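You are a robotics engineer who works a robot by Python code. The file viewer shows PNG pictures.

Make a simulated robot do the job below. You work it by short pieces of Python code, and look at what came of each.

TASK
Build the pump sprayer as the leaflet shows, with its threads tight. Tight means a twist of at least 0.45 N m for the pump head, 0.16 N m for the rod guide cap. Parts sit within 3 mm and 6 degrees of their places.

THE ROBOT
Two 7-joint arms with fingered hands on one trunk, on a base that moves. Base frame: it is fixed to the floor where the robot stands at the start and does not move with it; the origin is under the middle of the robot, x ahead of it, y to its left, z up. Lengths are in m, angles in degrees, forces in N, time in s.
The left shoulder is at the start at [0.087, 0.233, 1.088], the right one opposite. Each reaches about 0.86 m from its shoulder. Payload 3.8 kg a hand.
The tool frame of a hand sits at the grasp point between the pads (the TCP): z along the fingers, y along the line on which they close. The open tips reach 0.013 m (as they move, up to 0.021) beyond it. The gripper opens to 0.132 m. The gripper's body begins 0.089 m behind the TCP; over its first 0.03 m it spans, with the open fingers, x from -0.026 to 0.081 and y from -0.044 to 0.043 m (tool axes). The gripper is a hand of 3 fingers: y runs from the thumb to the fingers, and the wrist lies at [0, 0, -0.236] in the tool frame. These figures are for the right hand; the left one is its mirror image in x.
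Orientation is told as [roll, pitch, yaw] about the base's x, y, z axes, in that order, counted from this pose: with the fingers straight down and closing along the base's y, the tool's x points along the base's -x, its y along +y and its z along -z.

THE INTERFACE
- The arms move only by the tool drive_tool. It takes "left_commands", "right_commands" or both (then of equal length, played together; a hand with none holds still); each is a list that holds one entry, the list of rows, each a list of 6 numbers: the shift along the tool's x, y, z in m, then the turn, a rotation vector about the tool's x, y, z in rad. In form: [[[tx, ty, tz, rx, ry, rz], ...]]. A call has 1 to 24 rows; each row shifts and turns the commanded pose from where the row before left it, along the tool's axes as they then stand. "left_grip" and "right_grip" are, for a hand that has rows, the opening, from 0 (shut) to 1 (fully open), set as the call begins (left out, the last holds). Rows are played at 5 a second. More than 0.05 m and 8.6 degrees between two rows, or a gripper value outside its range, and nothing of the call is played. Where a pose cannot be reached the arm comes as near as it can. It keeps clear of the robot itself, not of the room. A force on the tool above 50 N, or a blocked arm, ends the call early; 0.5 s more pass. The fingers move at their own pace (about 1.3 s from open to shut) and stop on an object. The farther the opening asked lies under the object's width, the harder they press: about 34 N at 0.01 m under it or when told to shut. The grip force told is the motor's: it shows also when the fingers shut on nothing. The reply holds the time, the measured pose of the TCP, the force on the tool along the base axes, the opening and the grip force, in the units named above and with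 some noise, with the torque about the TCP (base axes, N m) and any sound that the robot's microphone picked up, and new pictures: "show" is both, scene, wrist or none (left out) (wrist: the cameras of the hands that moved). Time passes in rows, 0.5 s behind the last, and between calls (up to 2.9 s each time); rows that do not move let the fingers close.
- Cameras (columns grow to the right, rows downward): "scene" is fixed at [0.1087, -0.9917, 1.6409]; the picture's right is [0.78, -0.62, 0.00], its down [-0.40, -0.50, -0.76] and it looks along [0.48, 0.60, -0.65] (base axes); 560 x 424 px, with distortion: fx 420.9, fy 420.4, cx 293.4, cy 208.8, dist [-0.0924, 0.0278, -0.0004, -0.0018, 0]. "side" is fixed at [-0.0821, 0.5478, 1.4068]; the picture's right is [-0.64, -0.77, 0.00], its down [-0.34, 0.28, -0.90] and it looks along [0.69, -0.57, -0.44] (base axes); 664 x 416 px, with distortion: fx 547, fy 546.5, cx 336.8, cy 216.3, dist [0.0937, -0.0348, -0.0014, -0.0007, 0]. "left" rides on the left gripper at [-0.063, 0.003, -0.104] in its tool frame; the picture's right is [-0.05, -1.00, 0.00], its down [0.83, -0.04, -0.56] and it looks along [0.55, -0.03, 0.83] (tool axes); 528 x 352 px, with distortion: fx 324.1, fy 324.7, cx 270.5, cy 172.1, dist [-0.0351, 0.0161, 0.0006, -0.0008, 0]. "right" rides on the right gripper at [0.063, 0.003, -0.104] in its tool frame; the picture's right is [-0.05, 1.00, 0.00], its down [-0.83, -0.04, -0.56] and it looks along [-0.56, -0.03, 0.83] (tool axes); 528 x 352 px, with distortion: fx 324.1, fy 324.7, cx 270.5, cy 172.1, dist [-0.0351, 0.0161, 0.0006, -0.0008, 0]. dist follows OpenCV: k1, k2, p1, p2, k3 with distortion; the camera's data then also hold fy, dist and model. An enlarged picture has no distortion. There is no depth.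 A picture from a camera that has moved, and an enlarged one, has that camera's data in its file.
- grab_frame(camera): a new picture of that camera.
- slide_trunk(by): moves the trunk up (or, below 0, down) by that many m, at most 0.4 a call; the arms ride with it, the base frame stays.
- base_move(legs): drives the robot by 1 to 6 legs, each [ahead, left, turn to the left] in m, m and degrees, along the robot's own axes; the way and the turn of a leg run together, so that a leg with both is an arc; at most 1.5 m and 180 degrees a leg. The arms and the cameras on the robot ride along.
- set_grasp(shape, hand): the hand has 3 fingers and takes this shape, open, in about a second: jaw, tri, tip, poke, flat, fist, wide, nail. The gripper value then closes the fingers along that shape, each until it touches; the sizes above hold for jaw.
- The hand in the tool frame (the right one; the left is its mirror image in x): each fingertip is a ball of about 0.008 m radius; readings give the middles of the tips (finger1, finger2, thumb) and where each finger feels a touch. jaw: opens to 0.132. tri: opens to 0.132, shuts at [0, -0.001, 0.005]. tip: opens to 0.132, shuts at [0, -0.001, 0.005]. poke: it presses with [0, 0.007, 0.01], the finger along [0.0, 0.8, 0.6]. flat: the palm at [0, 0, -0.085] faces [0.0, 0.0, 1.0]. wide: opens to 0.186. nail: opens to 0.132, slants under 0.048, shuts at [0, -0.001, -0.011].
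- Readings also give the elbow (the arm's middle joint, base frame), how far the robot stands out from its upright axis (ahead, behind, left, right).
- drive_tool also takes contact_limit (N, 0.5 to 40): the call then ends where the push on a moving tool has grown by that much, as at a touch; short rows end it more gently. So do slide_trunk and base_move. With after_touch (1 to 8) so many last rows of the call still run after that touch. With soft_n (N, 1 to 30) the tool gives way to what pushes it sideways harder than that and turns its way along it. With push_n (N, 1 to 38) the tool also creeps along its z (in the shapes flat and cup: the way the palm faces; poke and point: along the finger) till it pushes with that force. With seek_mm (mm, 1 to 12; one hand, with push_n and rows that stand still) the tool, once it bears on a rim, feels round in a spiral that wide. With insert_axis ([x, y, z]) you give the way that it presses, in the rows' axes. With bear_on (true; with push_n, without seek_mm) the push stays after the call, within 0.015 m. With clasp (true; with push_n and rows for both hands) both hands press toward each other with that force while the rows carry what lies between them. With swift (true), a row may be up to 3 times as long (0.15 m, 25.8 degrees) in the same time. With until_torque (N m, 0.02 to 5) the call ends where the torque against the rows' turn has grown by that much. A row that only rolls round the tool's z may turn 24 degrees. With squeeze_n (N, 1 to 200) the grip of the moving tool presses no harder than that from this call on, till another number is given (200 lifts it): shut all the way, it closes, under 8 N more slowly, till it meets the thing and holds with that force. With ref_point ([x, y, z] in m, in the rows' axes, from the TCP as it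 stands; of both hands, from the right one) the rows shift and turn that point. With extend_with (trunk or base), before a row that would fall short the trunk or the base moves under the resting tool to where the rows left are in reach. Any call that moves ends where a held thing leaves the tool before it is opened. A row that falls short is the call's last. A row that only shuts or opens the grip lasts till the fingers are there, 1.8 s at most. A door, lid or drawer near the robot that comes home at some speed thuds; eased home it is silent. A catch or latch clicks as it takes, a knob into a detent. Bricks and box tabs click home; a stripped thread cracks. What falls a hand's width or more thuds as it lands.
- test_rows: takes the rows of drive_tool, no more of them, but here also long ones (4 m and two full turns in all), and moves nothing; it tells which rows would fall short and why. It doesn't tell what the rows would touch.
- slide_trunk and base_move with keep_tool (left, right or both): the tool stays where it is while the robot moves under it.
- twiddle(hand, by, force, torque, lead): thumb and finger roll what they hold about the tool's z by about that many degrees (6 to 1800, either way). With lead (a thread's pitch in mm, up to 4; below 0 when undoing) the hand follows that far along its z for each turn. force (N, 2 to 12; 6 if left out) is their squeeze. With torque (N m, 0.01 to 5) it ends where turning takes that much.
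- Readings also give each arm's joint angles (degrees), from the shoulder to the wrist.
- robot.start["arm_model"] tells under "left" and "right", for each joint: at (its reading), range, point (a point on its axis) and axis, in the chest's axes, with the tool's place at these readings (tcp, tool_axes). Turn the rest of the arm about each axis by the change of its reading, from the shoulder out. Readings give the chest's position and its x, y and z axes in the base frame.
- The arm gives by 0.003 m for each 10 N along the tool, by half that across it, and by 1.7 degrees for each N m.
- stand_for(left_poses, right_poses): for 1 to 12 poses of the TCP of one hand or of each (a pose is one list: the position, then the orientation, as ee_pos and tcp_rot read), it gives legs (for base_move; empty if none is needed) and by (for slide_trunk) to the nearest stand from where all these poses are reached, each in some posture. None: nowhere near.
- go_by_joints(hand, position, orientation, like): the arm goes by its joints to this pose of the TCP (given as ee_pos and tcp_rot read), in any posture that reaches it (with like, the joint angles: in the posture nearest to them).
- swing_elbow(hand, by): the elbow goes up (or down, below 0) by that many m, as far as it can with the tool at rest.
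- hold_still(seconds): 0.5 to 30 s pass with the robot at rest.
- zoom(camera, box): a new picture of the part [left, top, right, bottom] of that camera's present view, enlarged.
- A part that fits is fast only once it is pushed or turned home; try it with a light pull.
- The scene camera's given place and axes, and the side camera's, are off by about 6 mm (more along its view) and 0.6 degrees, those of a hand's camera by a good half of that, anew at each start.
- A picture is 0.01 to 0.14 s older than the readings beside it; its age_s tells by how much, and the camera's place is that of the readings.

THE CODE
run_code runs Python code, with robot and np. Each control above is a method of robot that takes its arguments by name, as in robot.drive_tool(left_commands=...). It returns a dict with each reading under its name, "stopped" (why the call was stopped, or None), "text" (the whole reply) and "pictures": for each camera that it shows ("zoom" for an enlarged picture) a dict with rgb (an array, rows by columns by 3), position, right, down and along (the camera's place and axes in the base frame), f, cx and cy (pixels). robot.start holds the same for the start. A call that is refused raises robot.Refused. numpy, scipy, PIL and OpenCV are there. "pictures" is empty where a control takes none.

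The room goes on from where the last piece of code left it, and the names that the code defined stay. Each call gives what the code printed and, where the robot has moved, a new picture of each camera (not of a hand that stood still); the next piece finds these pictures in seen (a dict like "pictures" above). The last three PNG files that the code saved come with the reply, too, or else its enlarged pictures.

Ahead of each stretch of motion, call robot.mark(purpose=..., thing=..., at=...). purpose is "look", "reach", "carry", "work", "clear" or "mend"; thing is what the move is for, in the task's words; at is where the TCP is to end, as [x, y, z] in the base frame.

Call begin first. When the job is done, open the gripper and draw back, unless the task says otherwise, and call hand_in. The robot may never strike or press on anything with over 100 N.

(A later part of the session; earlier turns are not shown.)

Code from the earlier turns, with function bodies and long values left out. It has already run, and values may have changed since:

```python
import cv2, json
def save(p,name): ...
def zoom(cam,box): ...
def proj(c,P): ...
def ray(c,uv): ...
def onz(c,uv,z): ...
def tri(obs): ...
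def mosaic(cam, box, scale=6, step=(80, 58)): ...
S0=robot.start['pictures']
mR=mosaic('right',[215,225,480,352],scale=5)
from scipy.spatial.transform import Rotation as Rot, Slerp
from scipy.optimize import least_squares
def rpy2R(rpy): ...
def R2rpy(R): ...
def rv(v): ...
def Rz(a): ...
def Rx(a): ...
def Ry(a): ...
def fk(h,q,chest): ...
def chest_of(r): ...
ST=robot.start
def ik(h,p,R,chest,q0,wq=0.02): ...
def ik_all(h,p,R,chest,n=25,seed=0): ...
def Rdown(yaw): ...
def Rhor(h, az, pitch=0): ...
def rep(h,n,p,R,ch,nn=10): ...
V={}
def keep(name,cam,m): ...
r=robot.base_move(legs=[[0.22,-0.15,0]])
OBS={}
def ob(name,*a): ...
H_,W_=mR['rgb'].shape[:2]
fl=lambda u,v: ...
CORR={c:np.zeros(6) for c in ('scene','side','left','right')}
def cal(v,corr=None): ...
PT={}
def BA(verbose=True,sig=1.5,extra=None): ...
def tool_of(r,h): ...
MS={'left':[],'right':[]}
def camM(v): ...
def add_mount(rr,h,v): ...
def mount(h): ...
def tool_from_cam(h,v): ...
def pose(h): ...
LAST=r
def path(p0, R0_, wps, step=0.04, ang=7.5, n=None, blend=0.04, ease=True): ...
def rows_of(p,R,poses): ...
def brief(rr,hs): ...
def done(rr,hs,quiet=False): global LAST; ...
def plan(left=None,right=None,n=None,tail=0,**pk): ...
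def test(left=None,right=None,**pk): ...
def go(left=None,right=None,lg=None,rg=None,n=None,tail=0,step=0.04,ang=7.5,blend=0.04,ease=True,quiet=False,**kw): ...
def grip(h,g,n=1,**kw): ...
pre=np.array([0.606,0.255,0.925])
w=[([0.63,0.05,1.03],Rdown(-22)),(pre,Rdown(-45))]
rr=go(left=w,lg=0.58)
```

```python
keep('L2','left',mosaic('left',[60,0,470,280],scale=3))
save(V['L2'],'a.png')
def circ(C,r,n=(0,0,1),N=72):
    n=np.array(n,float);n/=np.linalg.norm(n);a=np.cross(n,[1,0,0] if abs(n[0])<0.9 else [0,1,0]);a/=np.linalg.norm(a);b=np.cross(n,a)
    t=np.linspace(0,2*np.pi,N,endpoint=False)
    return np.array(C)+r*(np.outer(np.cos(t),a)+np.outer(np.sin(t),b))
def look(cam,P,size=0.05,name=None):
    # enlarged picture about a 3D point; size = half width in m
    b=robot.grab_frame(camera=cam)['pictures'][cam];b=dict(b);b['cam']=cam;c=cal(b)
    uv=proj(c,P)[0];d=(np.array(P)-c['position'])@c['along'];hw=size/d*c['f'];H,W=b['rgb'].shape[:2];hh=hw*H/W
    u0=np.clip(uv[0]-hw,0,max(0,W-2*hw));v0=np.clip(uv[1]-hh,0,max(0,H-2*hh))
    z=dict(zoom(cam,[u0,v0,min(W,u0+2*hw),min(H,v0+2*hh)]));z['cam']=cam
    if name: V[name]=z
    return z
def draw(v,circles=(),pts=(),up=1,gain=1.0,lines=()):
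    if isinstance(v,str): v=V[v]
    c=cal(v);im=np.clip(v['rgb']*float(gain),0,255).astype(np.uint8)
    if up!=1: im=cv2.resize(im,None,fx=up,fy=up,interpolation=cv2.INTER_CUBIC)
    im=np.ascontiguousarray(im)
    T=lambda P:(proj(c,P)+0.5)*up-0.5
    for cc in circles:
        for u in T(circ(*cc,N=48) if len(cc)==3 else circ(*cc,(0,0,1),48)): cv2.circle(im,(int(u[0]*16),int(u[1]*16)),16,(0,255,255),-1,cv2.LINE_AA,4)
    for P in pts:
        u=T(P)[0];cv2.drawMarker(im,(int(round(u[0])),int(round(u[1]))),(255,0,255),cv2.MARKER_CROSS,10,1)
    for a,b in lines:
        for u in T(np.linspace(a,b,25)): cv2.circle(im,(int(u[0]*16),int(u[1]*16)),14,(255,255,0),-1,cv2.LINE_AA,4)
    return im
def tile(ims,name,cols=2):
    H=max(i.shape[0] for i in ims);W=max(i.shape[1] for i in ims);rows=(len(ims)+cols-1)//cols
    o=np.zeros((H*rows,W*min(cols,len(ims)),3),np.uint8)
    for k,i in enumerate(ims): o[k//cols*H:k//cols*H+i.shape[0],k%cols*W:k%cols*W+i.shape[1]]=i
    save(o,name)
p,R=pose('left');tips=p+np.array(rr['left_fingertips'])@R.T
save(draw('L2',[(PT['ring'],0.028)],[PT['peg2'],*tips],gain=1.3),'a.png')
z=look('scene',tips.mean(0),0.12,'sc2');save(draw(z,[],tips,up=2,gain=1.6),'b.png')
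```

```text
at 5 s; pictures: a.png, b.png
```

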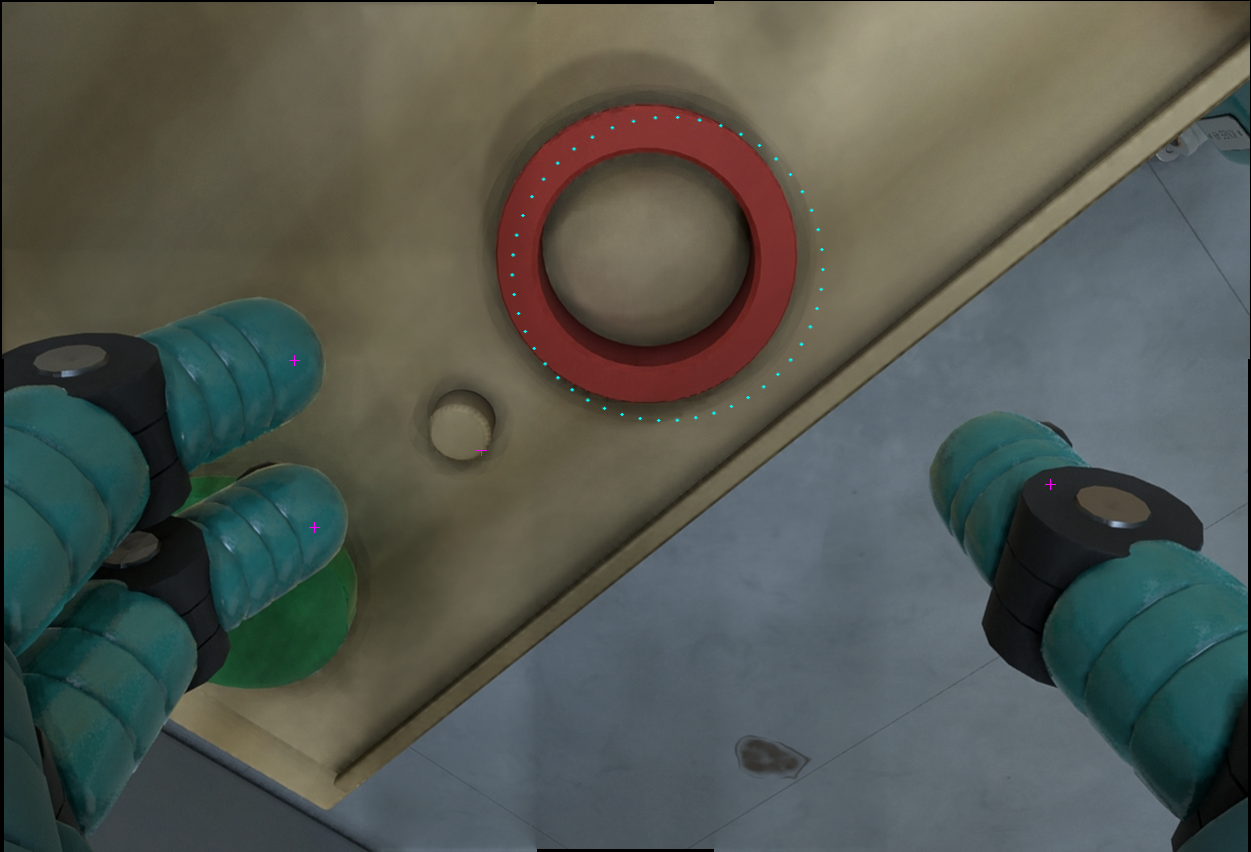

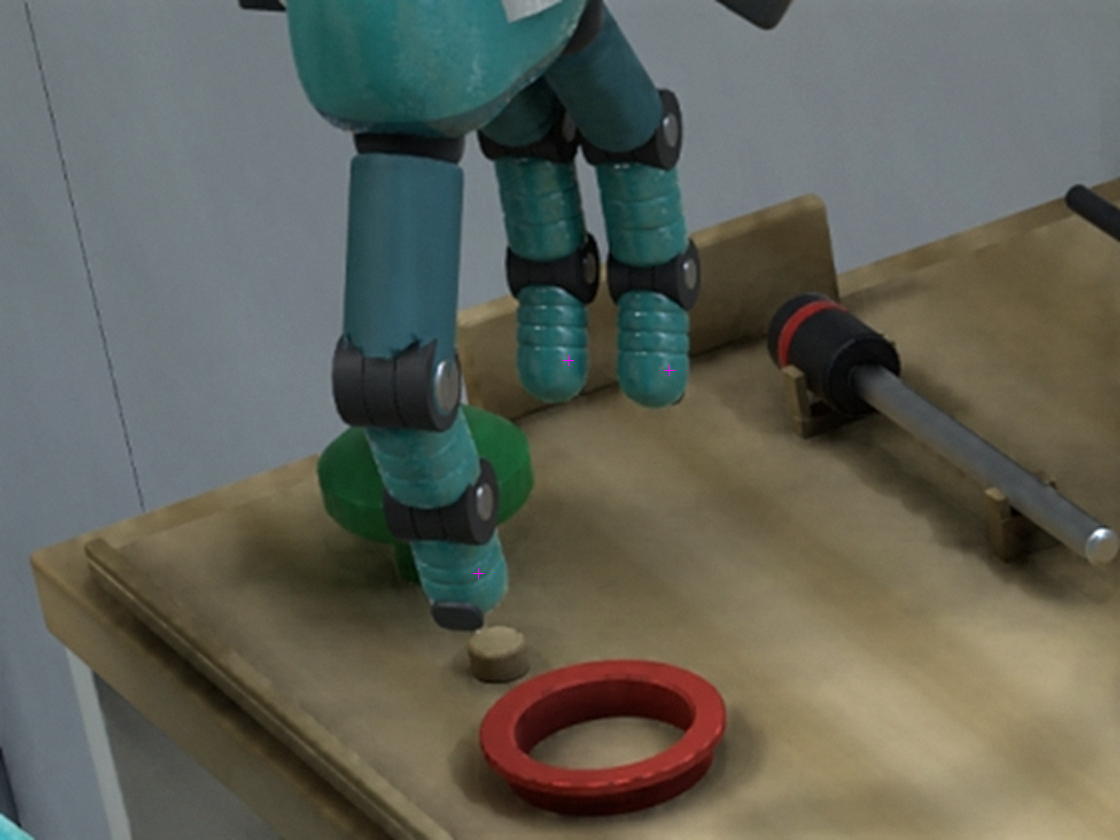

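```python
from scipy.ndimage import map_coordinates, gaussian_filter
def edges(img,U,s,closed=True):
    T=np.gradient(U,axis=0) if not closed else (np.roll(U,-1,0)-np.roll(U,1,0))
    T/=np.linalg.norm(T,axis=1)[:,None];N=np.stack([T[:,1],-T[:,0]],1)
    d=np.arange(-s-1,s+1.01,0.25);G=U[:,None]+d[None,:,None]*N[:,None]
    prof=np.stack([map_coordinates(img[...,k],[G[...,1],G[...,0]],order=1,mode='nearest') for k in range(3)],-1)
    g=np.linalg.norm(prof[:,4:]-prof[:,:-4],axis=-1);dd=d[2:-2]
    g=g*np.exp(-0.5*(dd/(1.2*s))**2)
    k=g.argmax(1);return U+dd[k][:,None]*N,N,g.max(1)
def fitc(v,uv,C,r,n=(0,0,1),s=(5,3,2),arc=None,free_r=True,ball=False):
    # fit a circle's picture; returns the pixel of its centre, radius (at the depth of C), rms
    if isinstance(v,str): v=V[v]
    c=cal(v);img=gaussian_filter(v['rgb'].astype(np.float32),(0.8,0.8,0))
    C=np.array(C,float);dep=(C-c['position'])@c['along']
    if uv is None: uv=proj(c,C)[0]
    x=np.r_[uv,r*1000].astype(float)
    def cur(x):
        d=ray(c,x[:2]);P=c['position']+d*dep/(d@c['along'])
        return proj(c,circ(P,(x[2]/1000 if free_r else r),d if ball else n,120))
    for ss in s:
        U=cur(x);E,N,g=edges(img,U,ss);m=np.ones(len(U),bool)
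        if arc is not None:
            a=np.degrees(np.arctan2(-(U[:,1]-x[1]),U[:,0]-x[0]));m=np.zeros(len(U),bool)
            for a0,a1 in (arc if isinstance(arc,list) else [arc]): m|=((a-a0)%360)<=(a1-a0)
        w=np.sqrt(np.clip(g/np.percentile(g[m],70),0,1))*m
        so=least_squares(lambda y:np.r_[((cur(y)-E)*N).sum(1)*w,(y[2]-r*1000)*0.01],x,loss='cauchy',f_scale=0.6);x=so.x
    e=np.abs(((cur(x)-E)*N).sum(1))[m]
    return x[:2],x[2]/1000,np.median(e),cur(x)[m]
def showfit(v,res,pad=25,gain=1.4,size=360):
    if isinstance(v,str): v=V[v]
    U=res[3];lo=np.minimum(U.min(0),res[0])-pad;hi=np.maximum(U.max(0),res[0])+pad;k=size/max(hi-lo)
    M=np.array([[k,0,-lo[0]*k],[0,k,-lo[1]*k]]);im=cv2.warpAffine(np.clip(v['rgb']*float(gain),0,255).astype(np.uint8),M,(size,size),flags=cv2.INTER_CUBIC)
    for u in list(U[::3])+[res[0]]:
        u=(u-lo)*k;cv2.circle(im,(int(u[0]*16),int(u[1]*16)),16,(255,255,0),-1,cv2.LINE_AA,4)
    return im
def nomtips(w): return np.array([[-0.012,w/2+0.008,0.005],[0.012,w/2+0.008,0.005],[0,-w/2-0.009,0.004]])
KN={};ims=[]
p,R=pose('left');T=p+nomtips(0.0766)@R.T
pr,Rr=pose('right');TR=pr+nomtips(0.132)@Rr.T
for nm,v,uv,P,arc in [('Lt0','L2',(262,360),T[0],(-40,100)),('Lt1','L2',(292,519),T[1],(-40,100)),('Lt2','L2',(997,478),T[2],(80,200)),
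   ('Lt0','sc2',(327,186),T[0],(180,330)),('Lt1','sc2',(276,184),T[1],(180,350)),
   ('Rt1','R1',(1469,365),TR[1],(80,200)),('Rt0','R1',(1414,520),TR[0],(80,200)),('Rt2','R1',(322,496),TR[2],(-20,110))]:
    res=fitc(v,uv,P,0.008,arc=arc,ball=True,free_r=True);ims.append(showfit(v,res));print(nm,v,res[:3])
    ob(nm,v,res[0]);KN[nm]=(P,0.0004)
tile(ims,'a.png',4)
```

```text
Lt0 L2 (array([257.0025, 365.6861]), np.float64(0.008017493690860184), np.float64(0.6673235586048895))
Lt1 L2 (array([287.9567, 519.8185]), np.float64(0.007518260999607256), np.float64(0.172085978497449))
Lt2 L2 (array([1000.7258,  480.3129]), np.float64(0.008581535458669961), np.float64(0.24415681937876307))
Lt0 sc2 (array([327.0354, 184.4706]), np.float64(0.008400889418879313), np.float64(0.25584571512823434))
Lt1 sc2 (array([275.9837, 184.4248]), np.float64(0.007359322859764485), np.float64(0.20728190550652953))
Rt1 R1 (array([1470.0976,  363.1863]), np.float64(0.007376912133694974), np.float64(0.17929908915337403))
Rt0 R1 (array([1421.4137,  524.8483]), np.float64(0.008401134086245312), np.float64(0.25833464355421276))
Rt2 R1 (array([317.1227, 497.8945]), np.float64(0.008745855640500745), np.float64(0.39384484813030296))
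at 5 s; pictures: a.png
```

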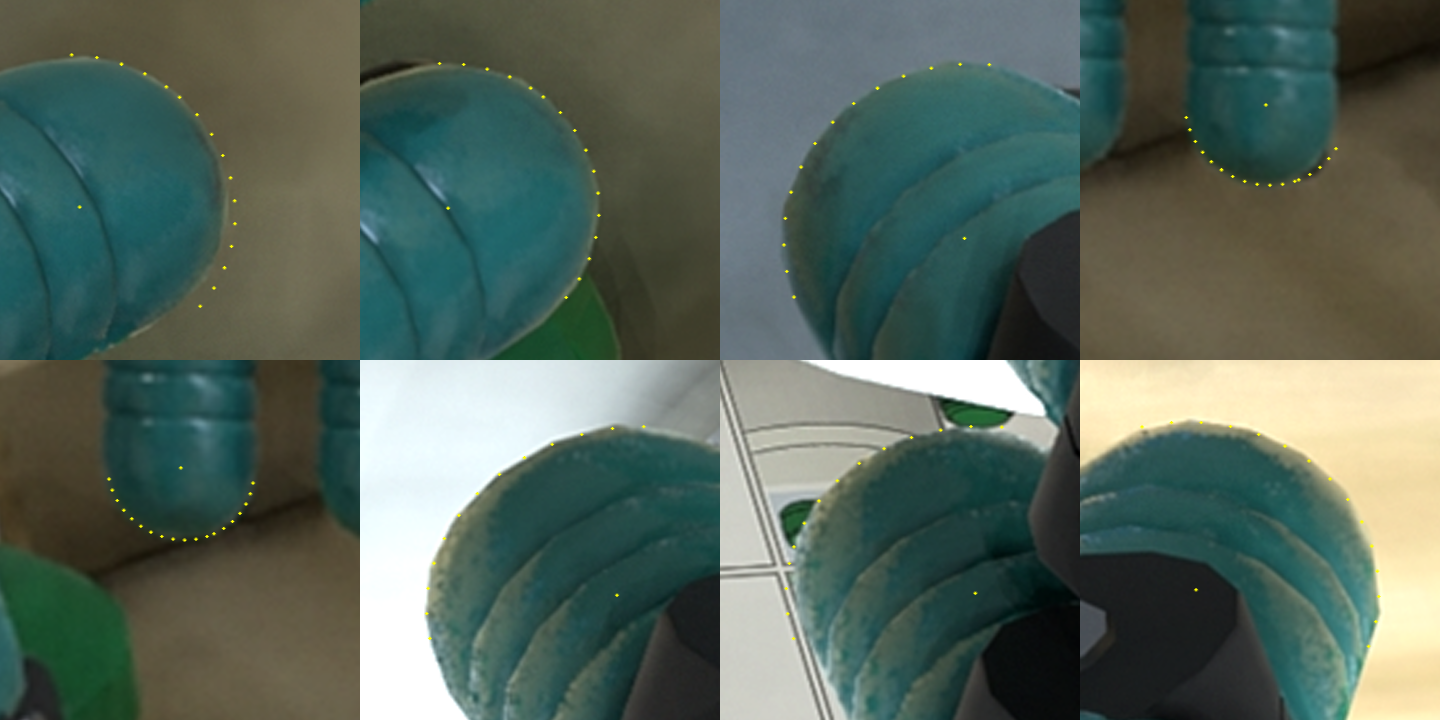

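```python
ims=[]
for nm,v,uv,P,arc,r_ in [('Lt0','L2',(259,361),T[0],(-40,100),0.0076),('Lt1','L2',(288,520),T[1],(-40,100),0.0076),('Lt2','L2',(1000,480),T[2],(80,200),0.0086),
   ('Lt0','sc2',(327,186),T[0],(180,310),0.0076),('Lt1','sc2',(276,184),T[1],(180,350),0.0076),
   ('Rt1','R1',(1470,363),TR[1],(80,200),0.0076),('Rt0','R1',(1414,520),TR[0],(80,200),0.0076),('Rt2','R1',(317,498),TR[2],(-20,110),0.0086)]:
    res=fitc(v,uv,P,r_,arc=arc,ball=True,free_r=False,s=(3,2));ob(nm,v,res[0])
for nm,v,uv,r_,s in [('ring','L2',(647,260),0.027,(8,4,2)),('ring','mS',None,0.027,(4,2)),('ring','sc1',None,0.027,(3,2)),('ring','sc2',(301,363),0.027,(3,2)),
   ('bottle','L1',None,0.0245,(8,4,2)),('bottle','mR',None,0.0245,(6,3,2)),('bottle','mS2',None,0.0245,(3,2)),('bottle','mT2',None,0.0245,(3,2))]:
    res=fitc(v,uv,PT[nm],r_,s=s);ims.append(showfit(v,res));print(nm,v,res[:3])
    ob(nm,v,res[0])
tile(ims,'a.png',4)
ob('peg2','L2',(461,432),'sc2',(249,321))
ob('rodtip','sc2',(550,272))
ob('trayL_fl','L2',(335,779),'mS',(374,850),'sc2',(43,270))
def BA(verbose=True,sig=1.2,only=None):
    cams=list(CORR);names=[n for n in OBS if len(OBS[n])>=2 or n in KN]
    x0=np.r_[np.concatenate([CORR[c] for c in cams]),np.concatenate([KN[n][0] if n in KN else tri([(cal(v),uv) for v,uv in OBS[n].items()])[0] for n in names])]
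    views=sorted({v for n in names for v in OBS[n]})
    hv=[v for v in views if V[v]['cam'] in('left','right')]
    grp={v:tuple(np.round(V[v]['position'],4)) for v in hv}; gl=sorted(set(grp.values()))
    n0=len(x0); x0=np.r_[x0,np.zeros(6*len(gl))]
    byv={v:[i for i,n in enumerate(names) if v in OBS[n]] for v in views}
    UV={v:np.array([OBS[names[i]][v] for i in byv[v]]) for v in views}
    def f(x,det=False):
        corr={c:x[6*i:6*i+6] for i,c in enumerate(cams)};Pn=x[24:n0].reshape(-1,3)
        res=[];D={}
        for v in views:
            cc=dict(corr)
            if v in grp:
                j=gl.index(grp[v]);cc[V[v]['cam']]=corr[V[v]['cam']]+x[n0+6*j:n0+6*j+6]
            e=proj(cal(v,cc),Pn[byv[v]])-UV[v];res.append(e.ravel()/sig)
            if det:
                for i,ee in zip(byv[v],e): D[names[i],v]=ee
        for c in cams:
            s=1 if c in('scene','side') else 0.55
            res.append(corr[c][:3]/np.radians(0.45*s));res.append(corr[c][3:]/(np.array([0.004,0.004,0.007])*s))
        res.append((x[n0:].reshape(-1,6)/np.r_[[np.radians(0.03)]*3,[0.0002]*3]).ravel())
        for i,n in enumerate(names):
            if n in KN: res.append((Pn[i]-KN[n][0])/KN[n][1])
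        return D if det else np.concatenate(res)
    s=least_squares(f,x0,x_scale=0.001,loss='soft_l1',f_scale=2,max_nfev=25)
    cov=np.linalg.inv(s.jac.T@s.jac);sd=np.sqrt(np.diag(cov))
    for i,c in enumerate(cams):
        CORR[c]=s.x[6*i:6*i+6].copy()
        if verbose: print(c,np.degrees(CORR[c][:3]).round(2),(CORR[c][3:]*1000).round(1),'sd',np.degrees(sd[6*i:6*i+3]).round(2),(sd[6*i+3:6*i+6]*1000).round(1))
    D=f(s.x,True)
    for i,n in enumerate(names):
        PT[n]=s.x[24+3*i:27+3*i].copy()
        if verbose and (only is None or n in only): print(n,PT[n],'sd',(sd[24+3*i:27+3*i]*1000).round(1),{v:round(float(np.linalg.norm(D[n,v])),1) for v in OBS[n]},((PT[n]-KN[n][0])*1000).round(1) if n in KN else '')
BA()
```

```text
ring L2 (array([645.9665, 266.1597]), np.float64(0.027153565391132926), np.float64(0.3543579014157007))
ring mS (array([796.5946, 515.606 ]), np.float64(0.026869507921300224), np.float64(0.14888166266968536))
ring sc1 (array([266.1368, 307.1915]), np.float64(0.02699252027686902), np.float64(0.15725866944626957))
ring sc2 (array([301.0362, 360.6977]), np.float64(0.026995983595786498), np.float64(0.2372198672792996))
bottle L1 (array([1336.4305,  231.2505]), np.float64(0.024439392057711316), np.float64(0.22600083825652734))
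bottle mR (array([577.767 , 335.9527]), np.float64(0.02433379085789022), np.float64(0.23931820989849983))
bottle mS2 (array([802.9597, 410.8358]), np.float64(0.024451861083122698), np.float64(0.15873839230245718))
bottle mT2 (array([208.5156, 139.1997]), np.float64(0.02427134160751101), np.float64(0.23797309680555467))
scene [ 0.05  0.43 -0.45] [-2.9 -4.3  7. ] sd [0.12 0.08 0.11] [1.8 2.5 2.2]
side [ 0.33 -0.01 -0.61] [-3.9 -6.3 -2.1] sd [0.15 0.11 0.1 ] [2.2 2.8 1.9]
left [-0.04 -0.58  0.08] [1.6 1.5 1.8] sd [0.14 0.12 0.11] [0.5 0.5 0.6]
right [-0.25 -0.06 -0.23] [-5.5 -0.3 -4.7] sd [0.12 0.12 0.08] [0.6 0.5 0.5]
steelpin [ 0.6275 -0.4964  0.8782] sd [0.7 0.7 0.9] {'mT': 0.7, 'mT2': 0.6, 'mR2': 1.3, 'R1': 0.7} 
brasspin [ 0.6356 -0.6054  0.8787] sd [0.8 0.8 1.1] {'mT': 0.2, 'mT2': 0.4, 'R1': 0.3} 
insert [ 0.6432 -0.7198  0.8695] sd [0.9 1.  1.2] {'mT': 0.4, 'mT2': 0.9, 'mR2': 1.1, 'R1': 0.9} 
redcap [ 0.6718 -0.7977  0.8751] sd [1.1 1.1 1.5] {'mT': 0.4, 'mT2': 0.5} 
nozzle [ 0.8812 -0.7785  0.8821] sd [1.4 1.3 1.6] {'mT': 0.2, 'mT2': 0.3} 
greencap [ 0.7618 -0.479   0.8643] sd [0.8 0.7 1.1] {'mT': 1.2, 'mT2': 0.9, 'mR2': 1.0, 'R1': 0.8} 
blacksock [ 0.8278 -0.4916  0.9143] sd [1.  0.8 1.2] {'mT': 0.4, 'mT2': 2.7, 'mR2': 1.2, 'R1': 1.8} 
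redsock [ 0.8295 -0.5255  0.9147] sd [1.  0.8 1.3] {'mT': 0.5, 'mR2': 0.8, 'R1': 1.0} 
head [ 0.8306 -0.5719  0.9139] sd [1.  0.9 1.2] {'mT': 0.7, 'mT2': 0.5, 'R1': 0.9} 
blackcap [ 0.8682 -0.6418  0.8732] sd [1.4 1.  1.6] {'mT': 0.0, 'R1': 0.0} 
bottle [ 0.6721 -0.2441  1.0197] sd [0.5 0.5 0.6] {'mS2': 0.7, 'mT2': 0.6, 'mR': 2.0, 'L1': 1.4} 
orange [0.5826 0.1416 0.8556] sd [0.6 0.6 0.7] {'mS': 0.8, 'mS2': 0.8, 'sc1': 1.5, 'L1': 1.2} 
yellow [0.631  0.0805 0.8671] sd [0.5 0.5 0.6] {'mS': 0.1, 'mS2': 0.7, 'sc1': 0.3, 'L1': 0.4} 
blue [0.5907 0.0605 0.8685] sd [0.6 0.6 0.7] {'mS': 0.4, 'sc1': 1.8, 'L1': 1.0} 
peg1 [0.6295 0.1042 0.8555] sd [0.6 0.6 0.7] {'mS': 0.2, 'L1': 0.1} 
peg2 [0.6078 0.3032 0.8531] sd [0.4 0.5 0.7] {'mS': 1.2, 'sc1': 0.8, 'L2': 0.7, 'sc2': 1.5} 
spring [0.7457 0.0987 0.8696] sd [0.6 0.6 0.8] {'mS': 1.4, 'mS2': 0.9, 'sc1': 1.0} 
rodtip [0.7315 0.2422 0.8627] sd [0.6 0.6 0.8] {'mS': 0.6, 'mS2': 0.6, 'sc1': 0.6, 'sc2': 0.3} 
diptip [0.8048 0.3769 0.8735] sd [0.8 0.9 1. ] {'mS': 0.2, 'mS2': 0.2, 'sc1': 0.1} 
ring [0.6087 0.2518 0.8565] sd [0.4 0.4 0.7] {'mS': 0.2, 'sc1': 0.2, 'L2': 0.2, 'sc2': 0.5} 
guidecap [0.8334 0.0829 0.8652] sd [0.8 0.7 1. ] {'mS': 0.2, 'mS2': 0.3} 
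leafBR [ 0.764  -0.4035  0.8464] sd [1.  0.7 1.3] {'mT': 2.4, 'mR2': 1.4, 'R1': 1.2, 'mR': 1.6} 
leafBL [0.7561 0.0158 0.8431] sd [1.7 2.2 2. ] {'mS2': 1.2, 'sc1': 0.4, 'mR': 0.9} 
handle_sock [ 0.7142 -0.6199  0.8677] sd [1.  1.1 1.4] {'mT2': 0.8, 'R1': 0.7} 
Lt0 [0.6468 0.2802 0.9187] sd [0.3 0.3 0.4] {'L2': 0.4, 'sc2': 0.4} [-0.3  0.4  0.2]
Lt1 [0.6304 0.2966 0.9182] sd [0.3 0.3 0.4] {'L2': 0.4, 'sc2': 0.2} [ 0.2 -0.2 -0.2]
Lt2 [0.5727 0.2227 0.9193] sd [0.4 0.3 0.4] {'L2': 0.6} [ 0.2  0.6 -0.1]
Rt1 [ 0.6061 -0.3711  1.1523] sd [0.3 0.3 0.4] {'R1': 0.3} [ 0.3 -0.1  0. ]
Rt0 [ 0.6298 -0.3712  1.1521] sd [0.3 0.3 0.4] {'R1': 0.3} [-0.  -0.2 -0.2]
Rt2 [ 0.618  -0.5202  1.1534] sd [0.3 0.4 0.4] {'R1': 0.4} [ 0.2 -0.2  0.2]
trayL_fl [0.5583 0.4102 0.847 ] sd [0.6 0.7 0.7] {'L2': 1.9, 'mS': 1.4, 'sc2': 6.0}
at 5 s; pictures: a.png
```

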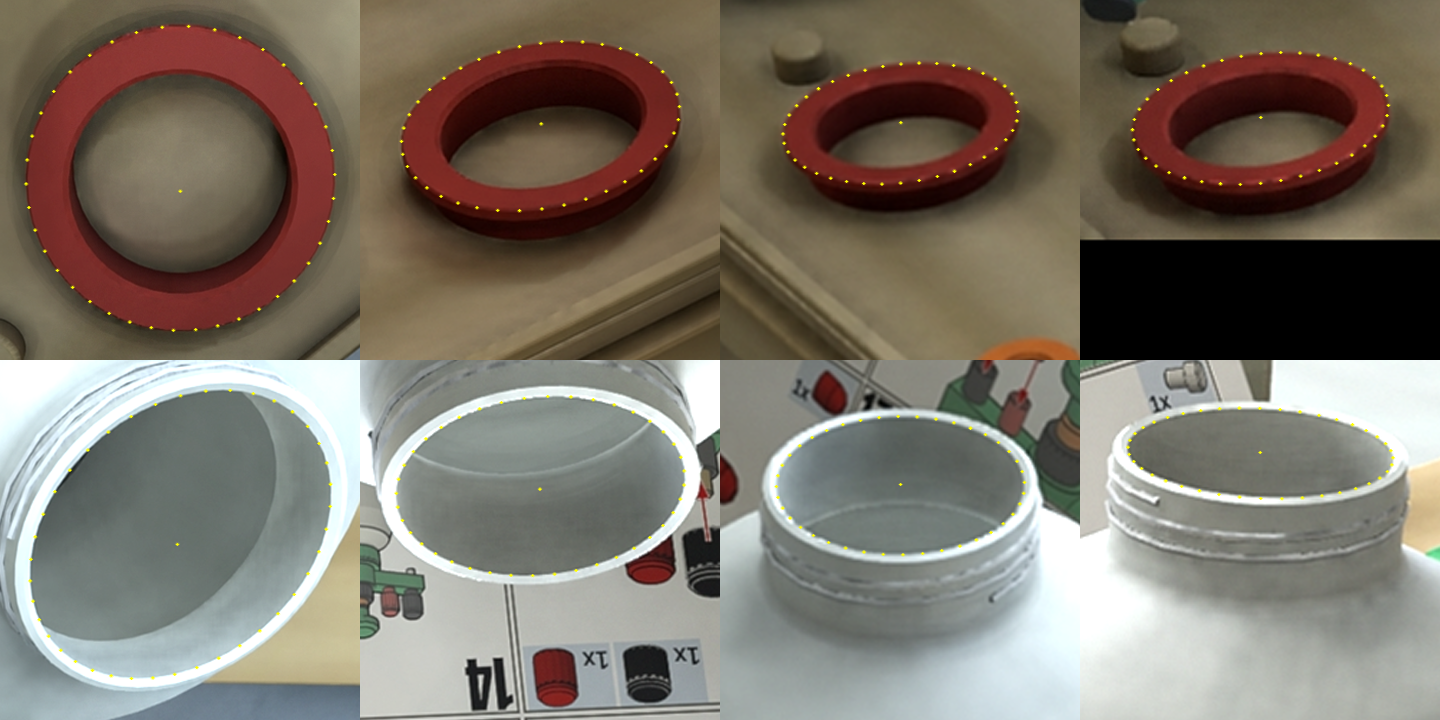

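```python
def crop(im,v,P,hw,out=480,up=1):
    c=cal(v);uv=proj(c,P)[0]*up;d=(np.array(P)-c['position'])@c['along'];h=hw/d*c['f']*up;k=out/(2*h)
    return cv2.warpAffine(im,np.array([[k,0,-(uv[0]-h)*k],[0,k,-(uv[1]-h)*k]]),(out,out),flags=cv2.INTER_CUBIC)
def sub(v,P,hw,out=480):
    # re-sampled square view about P, as a view of its own
    if isinstance(v,str): v=V[v]
    c=cal(v);uv=proj(c,P)[0];d=(np.array(P)-c['position'])@c['along'];h=hw/d*c['f'];k=out/(2*h)
    o=dict(v);o['rgb']=cv2.warpAffine(v['rgb'],np.array([[k,0,-(uv[0]-h)*k],[0,k,-(uv[1]-h)*k]]),(out,out),flags=cv2.INTER_CUBIC)
    o['f']=v['f']*k;o['cx']=(v['cx']-(uv[0]-h))*k;o['cy']=(v['cy']-(uv[1]-h))*k
    if 'fy' in o: o['fy']=v['fy']*k
    return o
ZT=0.8435
at=lambda n,z:np.r_[PT[n][:2],z]
ims=[draw(sub('mS',PT['ring'],0.035),[(PT['ring'],0.027),(at('ring',0.8535),0.027),(at('ring',ZT),0.0235)],gain=2),
 draw(sub('L2',PT['ring'],0.035),[(PT['ring'],0.0195),(at('ring',ZT),0.019)],gain=1.5),
 draw(sub('mS',at('yellow',0.856),0.025),[(at('yellow',0.866),0.0105),(at('yellow',ZT),0.0105)],gain=2),
 draw(sub('mS',at('blue',0.856),0.025),[(PT['blue'],0.0065),(at('blue',0.860),0.0105),(at('blue',ZT),0.0105)],gain=2),
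 draw(sub('mS',at('spring',0.856),0.025),[(PT['spring'],0.0105),(at('spring',ZT),0.0105)],gain=2),
 draw(sub('mS',at('orange',0.85),0.025),[(PT['orange'],0.012),(PT['orange'],0.005),(at('orange',ZT),0.012)],gain=2)]
tile(ims,'a.png',3)
```

```text
at 5 s; pictures: a.png
```

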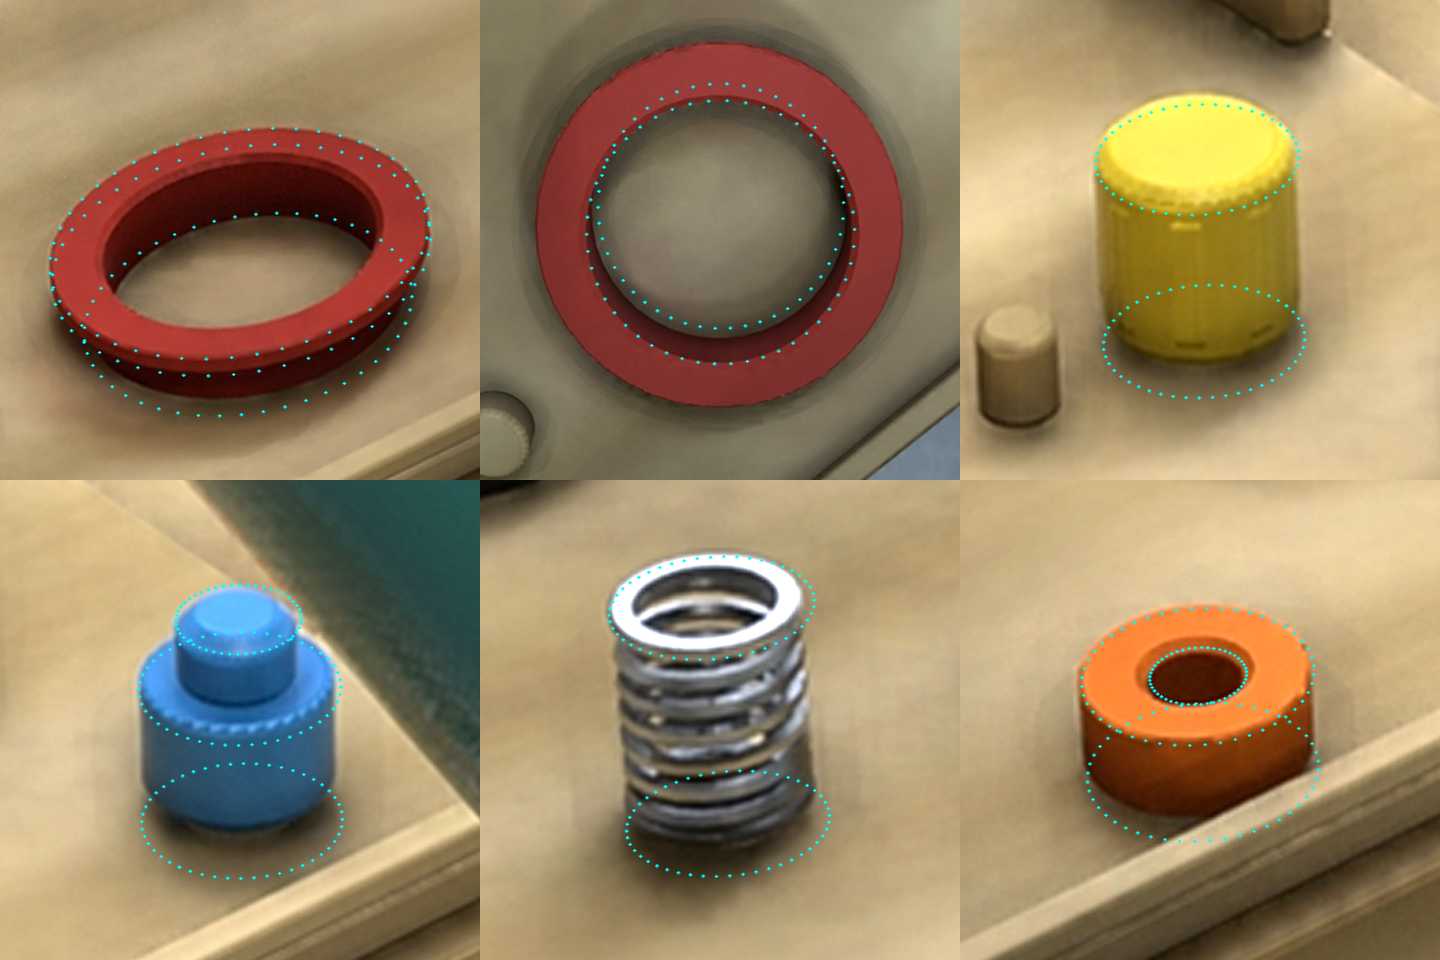

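```python
ZT=0.846
R=Rdown(-45);tgt=at('ring',0.8607)-0.001*R[:,1]
robot.mark(purpose='reach',thing='seal ring',at=list(tgt))
rr=go(left=[(tgt,R)],lg=0.52,step=0.02)
rr=grip('left',0.0,squeeze_n=10)
z=look('left',PT['ring'],0.06);save(draw(z,[(PT['ring'],0.027)],up=2,gain=1.3),'a.png')
```

```text
t 6.3 stopped: None
  left p [0.6064 0.2528 0.861 ] rpy [ -0.1   0.3 -45. ] F [0.6, -0.3, -0.5] M [-0.01, 0.0, -0.03] w 0.0679 gf 0.0 q [91.3, 112.4, -71.4, 124.7, -78.8, 75.2, -99.9]
   tips [[-0.0125, 0.0421, 0.0046], [0.0114, 0.0424, 0.0051], [0.0004, -0.0437, 0.0044]]
  | left joints allow a turn about the tool's z of: [70.0, -270.0]
t 8.0 stopped: None
  left p [0.6065 0.2526 0.8615] rpy [ -0.    0.3 -45. ] F [0.3, -0.1, -0.6] M [0.02, 0.03, 0.02] w 0.0467 gf 9.9 q [91.4, 112.5, -71.4, 124.7, -78.7, 75.2, -99.9]
   tips [[-0.0121, 0.0327, 0.0046], [0.0114, 0.0304, 0.0045], [0.0001, -0.0322, 0.004]]
  | left_mean force: [-0.1, 0.06, 0.11]
  | left_touch: [[-0.0095, 0.0269, 0.005], [0.0085, 0.0259, 0.0054], [-0.0004, -0.0248, 0.0051]]
  | right_mean force: [0.2, 0.04, -0.13]
  | left joints allow a turn about the tool's z of: [70.0, -270.0]
at 8 s; pictures: scene, left, side, a.png
```

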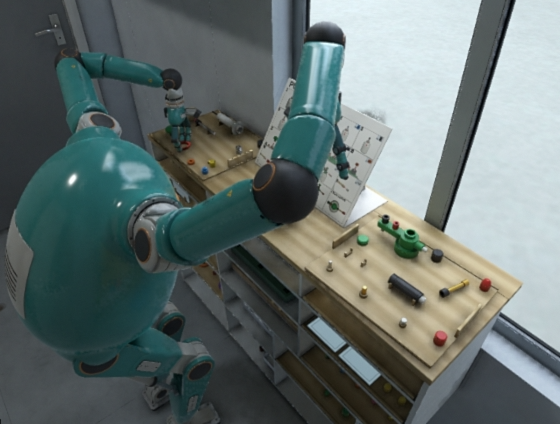

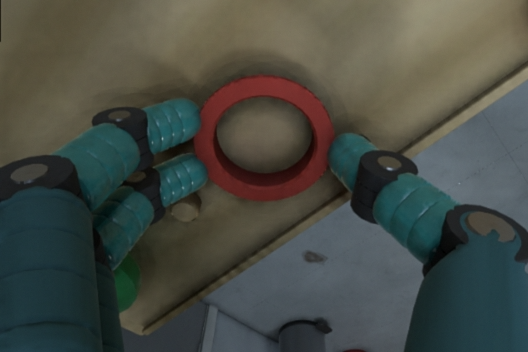

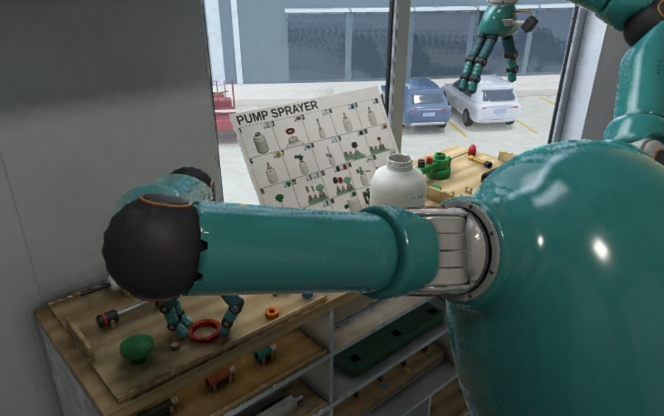

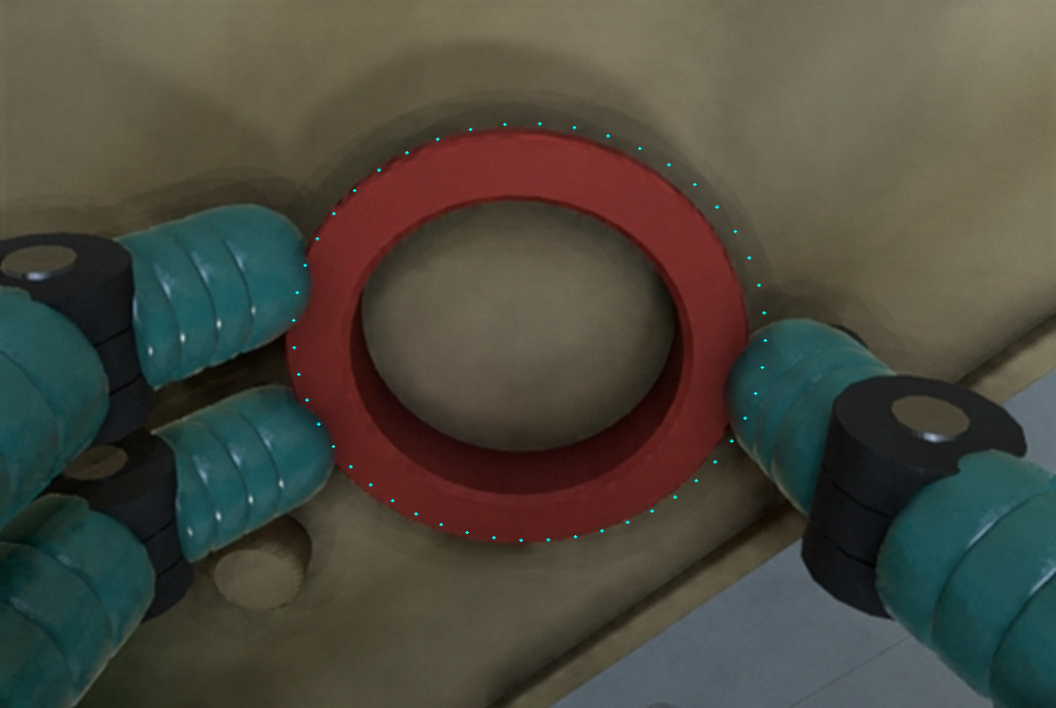

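```python
p,R=pose('left');R=Rdown(-45)
B=PT['bottle'].copy()
w=[(p+[0,0,0.07],R),([0.655,-0.08,1.075],R),(np.r_[B[:2],1.075]+[0,0.02,0],R),(np.r_[B[:2],1.052],R)]
test(left=w)
robot.mark(purpose='carry',thing='seal ring',at=[B[0],B[1],1.027])
rr=go(left=w)
z=look('left',B+[0,0,0.012],0.065,'L3');save(draw(z,[(B,0.0244)],up=2,gain=1.1),'a.png')
```

```text
17 rows; every row is in reach
left fingertips at the last pose, as now bent (base frame): [[0.704, -0.23, 1.047], [0.685, -0.214, 1.047], [0.649, -0.267, 1.048]]
t 11.9 stopped: None
  left p [ 0.6708 -0.2453  1.0515] rpy [  0.2   0.1 -45. ] F [0.5, -0.3, 0.1] M [-0.02, 0.0, 0.0] w 0.0463 gf 10.2 q [140.0, 27.3, -72.5, 75.1, -68.0, 100.7, -53.4]
   tips [[-0.0119, 0.0321, 0.0051], [0.0125, 0.0305, 0.005], [0.0001, -0.0322, 0.004]]
  | left_touch: [[-0.0092, 0.026, 0.0049], [0.0092, 0.0249, 0.0046], [-0.0012, -0.0261, 0.0068]]
  | left joints allow a turn about the tool's z of: [120.0, -240.0]
at 12 s; pictures: scene, left, side, a.png
```

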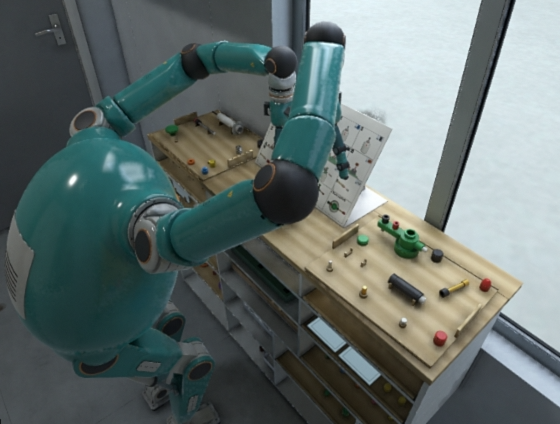

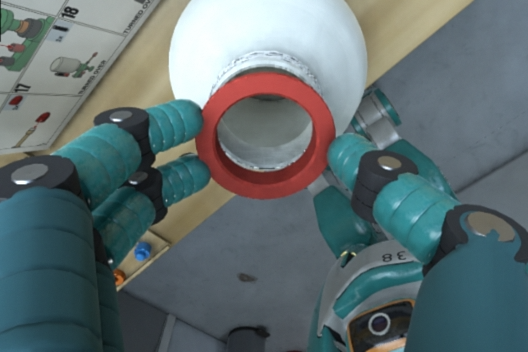

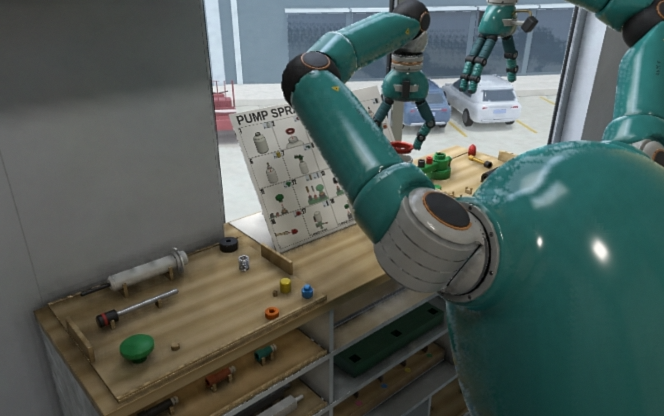

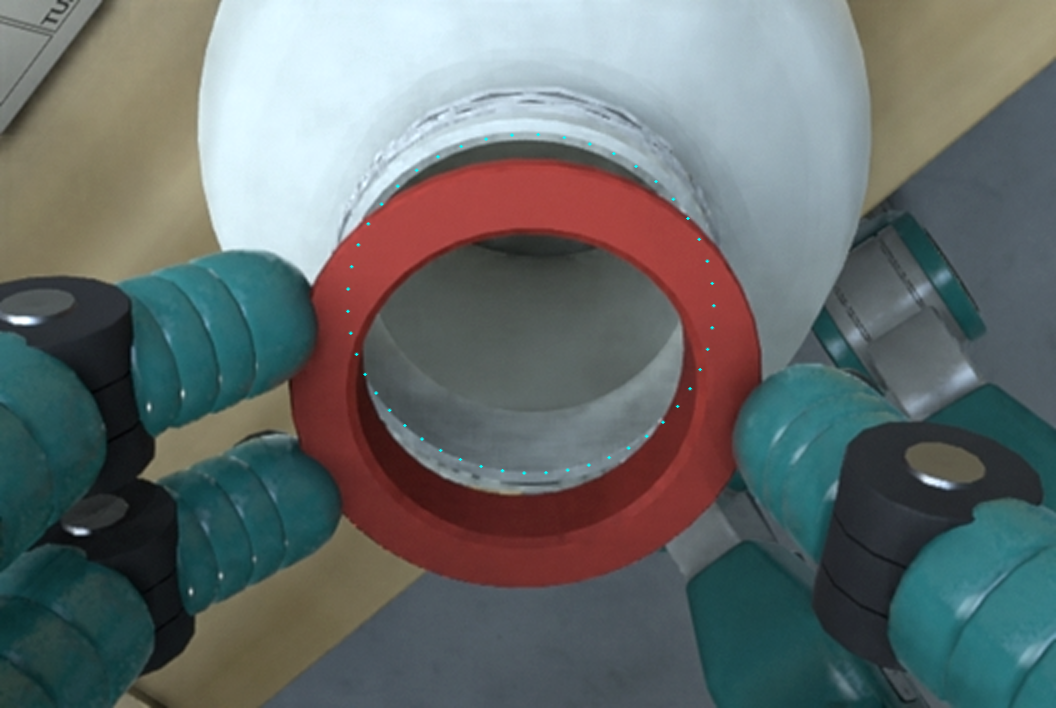

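```python
z18=zoom('left',[0,0,170,113]);save(cv2.resize(np.rot90(z18['rgb'],2).copy(),None,fx=2,fy=2,interpolation=cv2.INTER_CUBIC),'b.png')
p,R=pose('left')
res=fitc('L3',None,B,0.0244,s=(5,3,2),arc=[(60,120),(235,300)],free_r=False);print(res[:3]);ims=[showfit('L3',res,gain=1)]
ob('bottle','L3',res[0])
def depth_pt(v,uv,C):
    c=cal(v);d=ray(c,uv);return c['position']+d*((np.array(C)-c['position'])@c['along'])/(d@c['along'])
def onplane(v,uv,P,n=(0,0,1)):
    c=cal(v);d=ray(c,uv);n=np.array(n,float);return c['position']+d*((np.array(P)-c['position'])@n)/(d@n)
C=p+R@[-0.001,0.001,0.005]
res=fitc('L3',None,C,0.027,n=R[:,2],s=(6,3,2),arc=[(10,150),(230,320)]);print(res[:3]);ims.append(showfit('L3',res,gain=1))
c=cal('L3');Pc=depth_pt('L3',res[0],C);Pc=c['position']+(Pc-c['position'])*0.027/res[1]
print('ring in tool',R.T@(Pc-p),'by plane',R.T@(onplane('L3',res[0],C)-p))
print('neck by plane',onplane('L3',OBS['bottle']['L3'],B))
keep('L3b','left',mosaic('left',[90,220,180,300],scale=5));ims.append(draw('L3b',[],[PT['blue'],PT['orange']]))
tile(ims,'a.png',3)
```

```text
(array([263.3994, 162.0047]), np.float64(0.0244), np.float64(0.44878928085441716))
(array([261.2359, 199.4656]), np.float64(0.026977684139454006), np.float64(0.5086962125369537))
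ring in tool [-0.0021  0.0021  0.0059] by plane [-0.0025  0.0021  0.005 ]
neck by plane [ 0.6717 -0.2433  1.0197]
at 12 s; pictures: b.png, a.png
```

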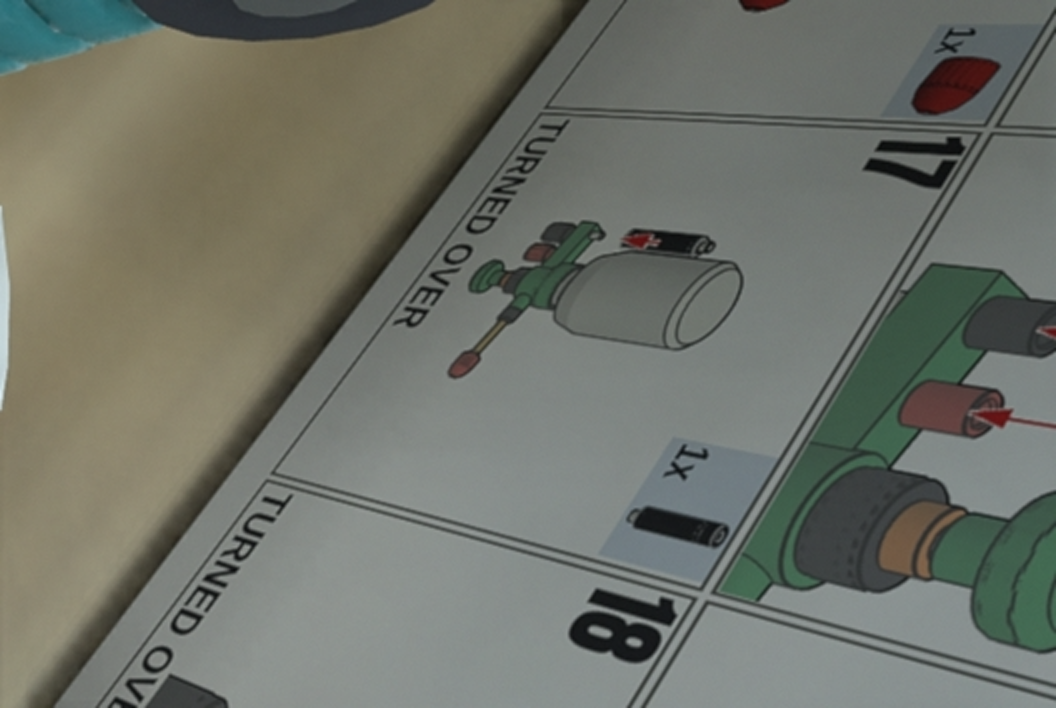

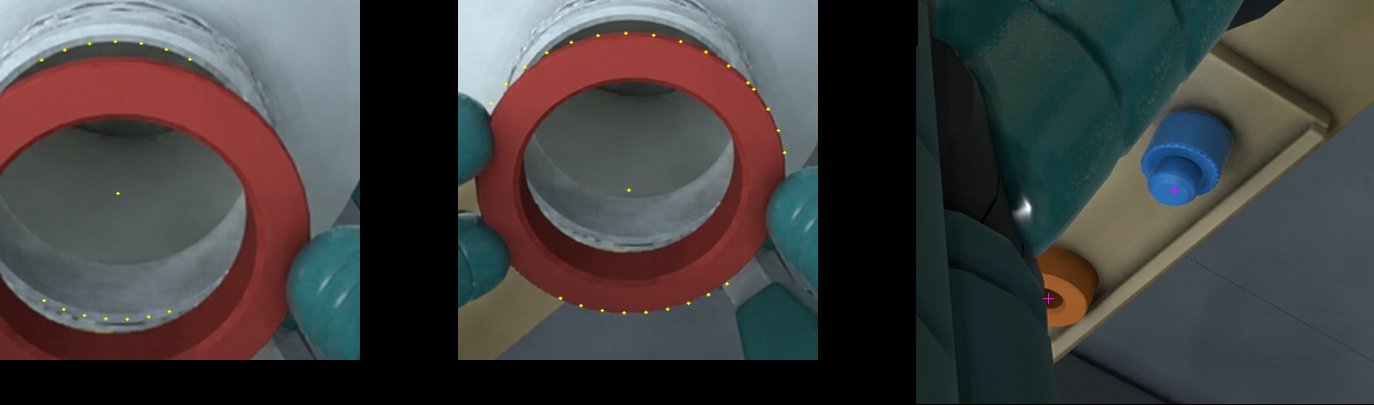

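```python
B=np.array([0.6718,-0.2435,1.0197])
R=Rdown(-45);off=np.array([-0.0022,0.0021,0.0055])
seat=B+[0,0,0.0025]-R@off;print(seat)
rr=go(left=[(seat+[0,0,0.011],R)],n=2)
p,R1=pose('left');print('err',(p+R1@off-B)[:2])
```

```text
[ 0.6688 -0.2434  1.0277]
t 12.6 stopped: None
  left p [ 0.6698 -0.2432  1.0398] rpy [ -0.3  -0.1 -45. ] F [-0.3, 0.2, 0.0] M [-0.03, 0.03, 0.0] w 0.0463 gf 10.0 q [138.6, 28.4, -72.6, 77.7, -68.4, 99.3, -52.4]
   tips [[-0.0119, 0.0321, 0.0051], [0.0125, 0.0305, 0.005], [0.0001, -0.0322, 0.004]]
  | left_touch: [[-0.0097, 0.0267, 0.0047], [0.0092, 0.0255, 0.0055], [-0.0007, -0.0269, 0.007]]
  | left joints allow a turn about the tool's z of: [120.0, -240.0]
err [0.001  0.0002]
at 13 s; pictures: scene, left, side
```

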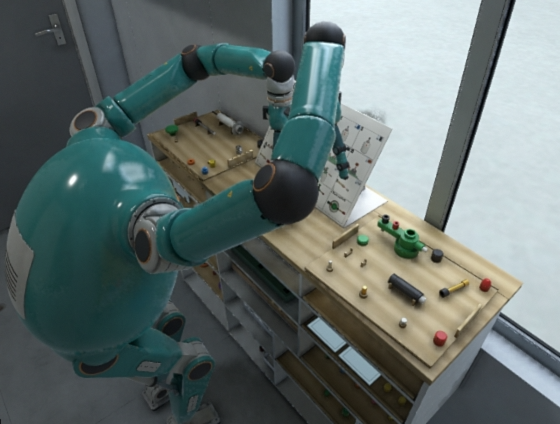

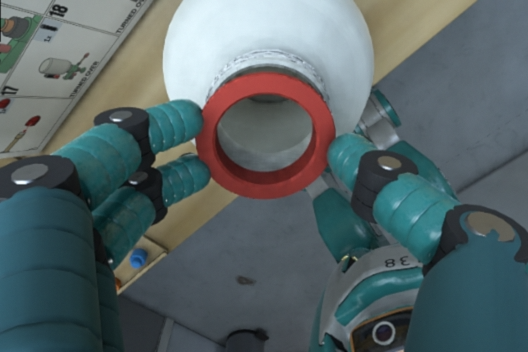

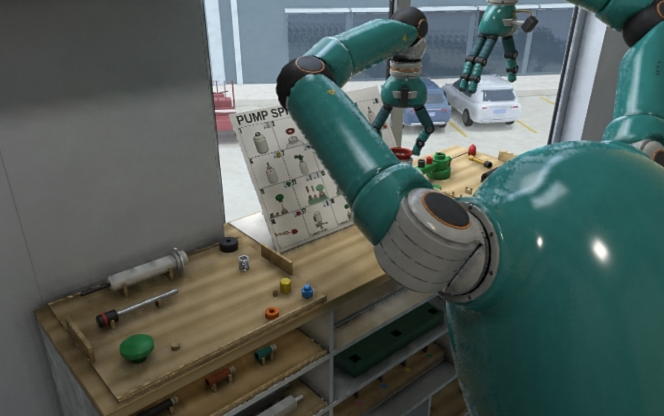

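```python
print(pose('left')[0],rr['left_ee_pos'],fk('left',rr['left_joint angles'],chest_of(rr))[0],rr['chest position'],rr['chest axes'])
p,R1=pose('left')
z=look('left',B+[0,0,0.005],0.045,'L4');z2_=look('side',B+[0,0,0.01],0.05,'sd4')
Cr=p+R1@off
tile([draw(z,[(B,0.0244),(B,0.027),(Cr,0.027)],up=2,gain=1.0),draw(z2_,[(B,0.027),(Cr,0.027),(Cr-[0,0,0.0105],0.0228)],up=1.6,gain=1.2)],'a.png',1)
```

```text
[ 0.6698 -0.2432  1.0398] [0.67, -0.2425, 1.0391] [ 0.6701 -0.2427  1.0405] [0.2652, -0.1492, 1.0745] [[0.8924, 0.0014, -0.4512], [-0.0016, 1.0, -0.0001], [0.4512, 0.0008, 0.8924]]
at 13 s; pictures: a.png
```

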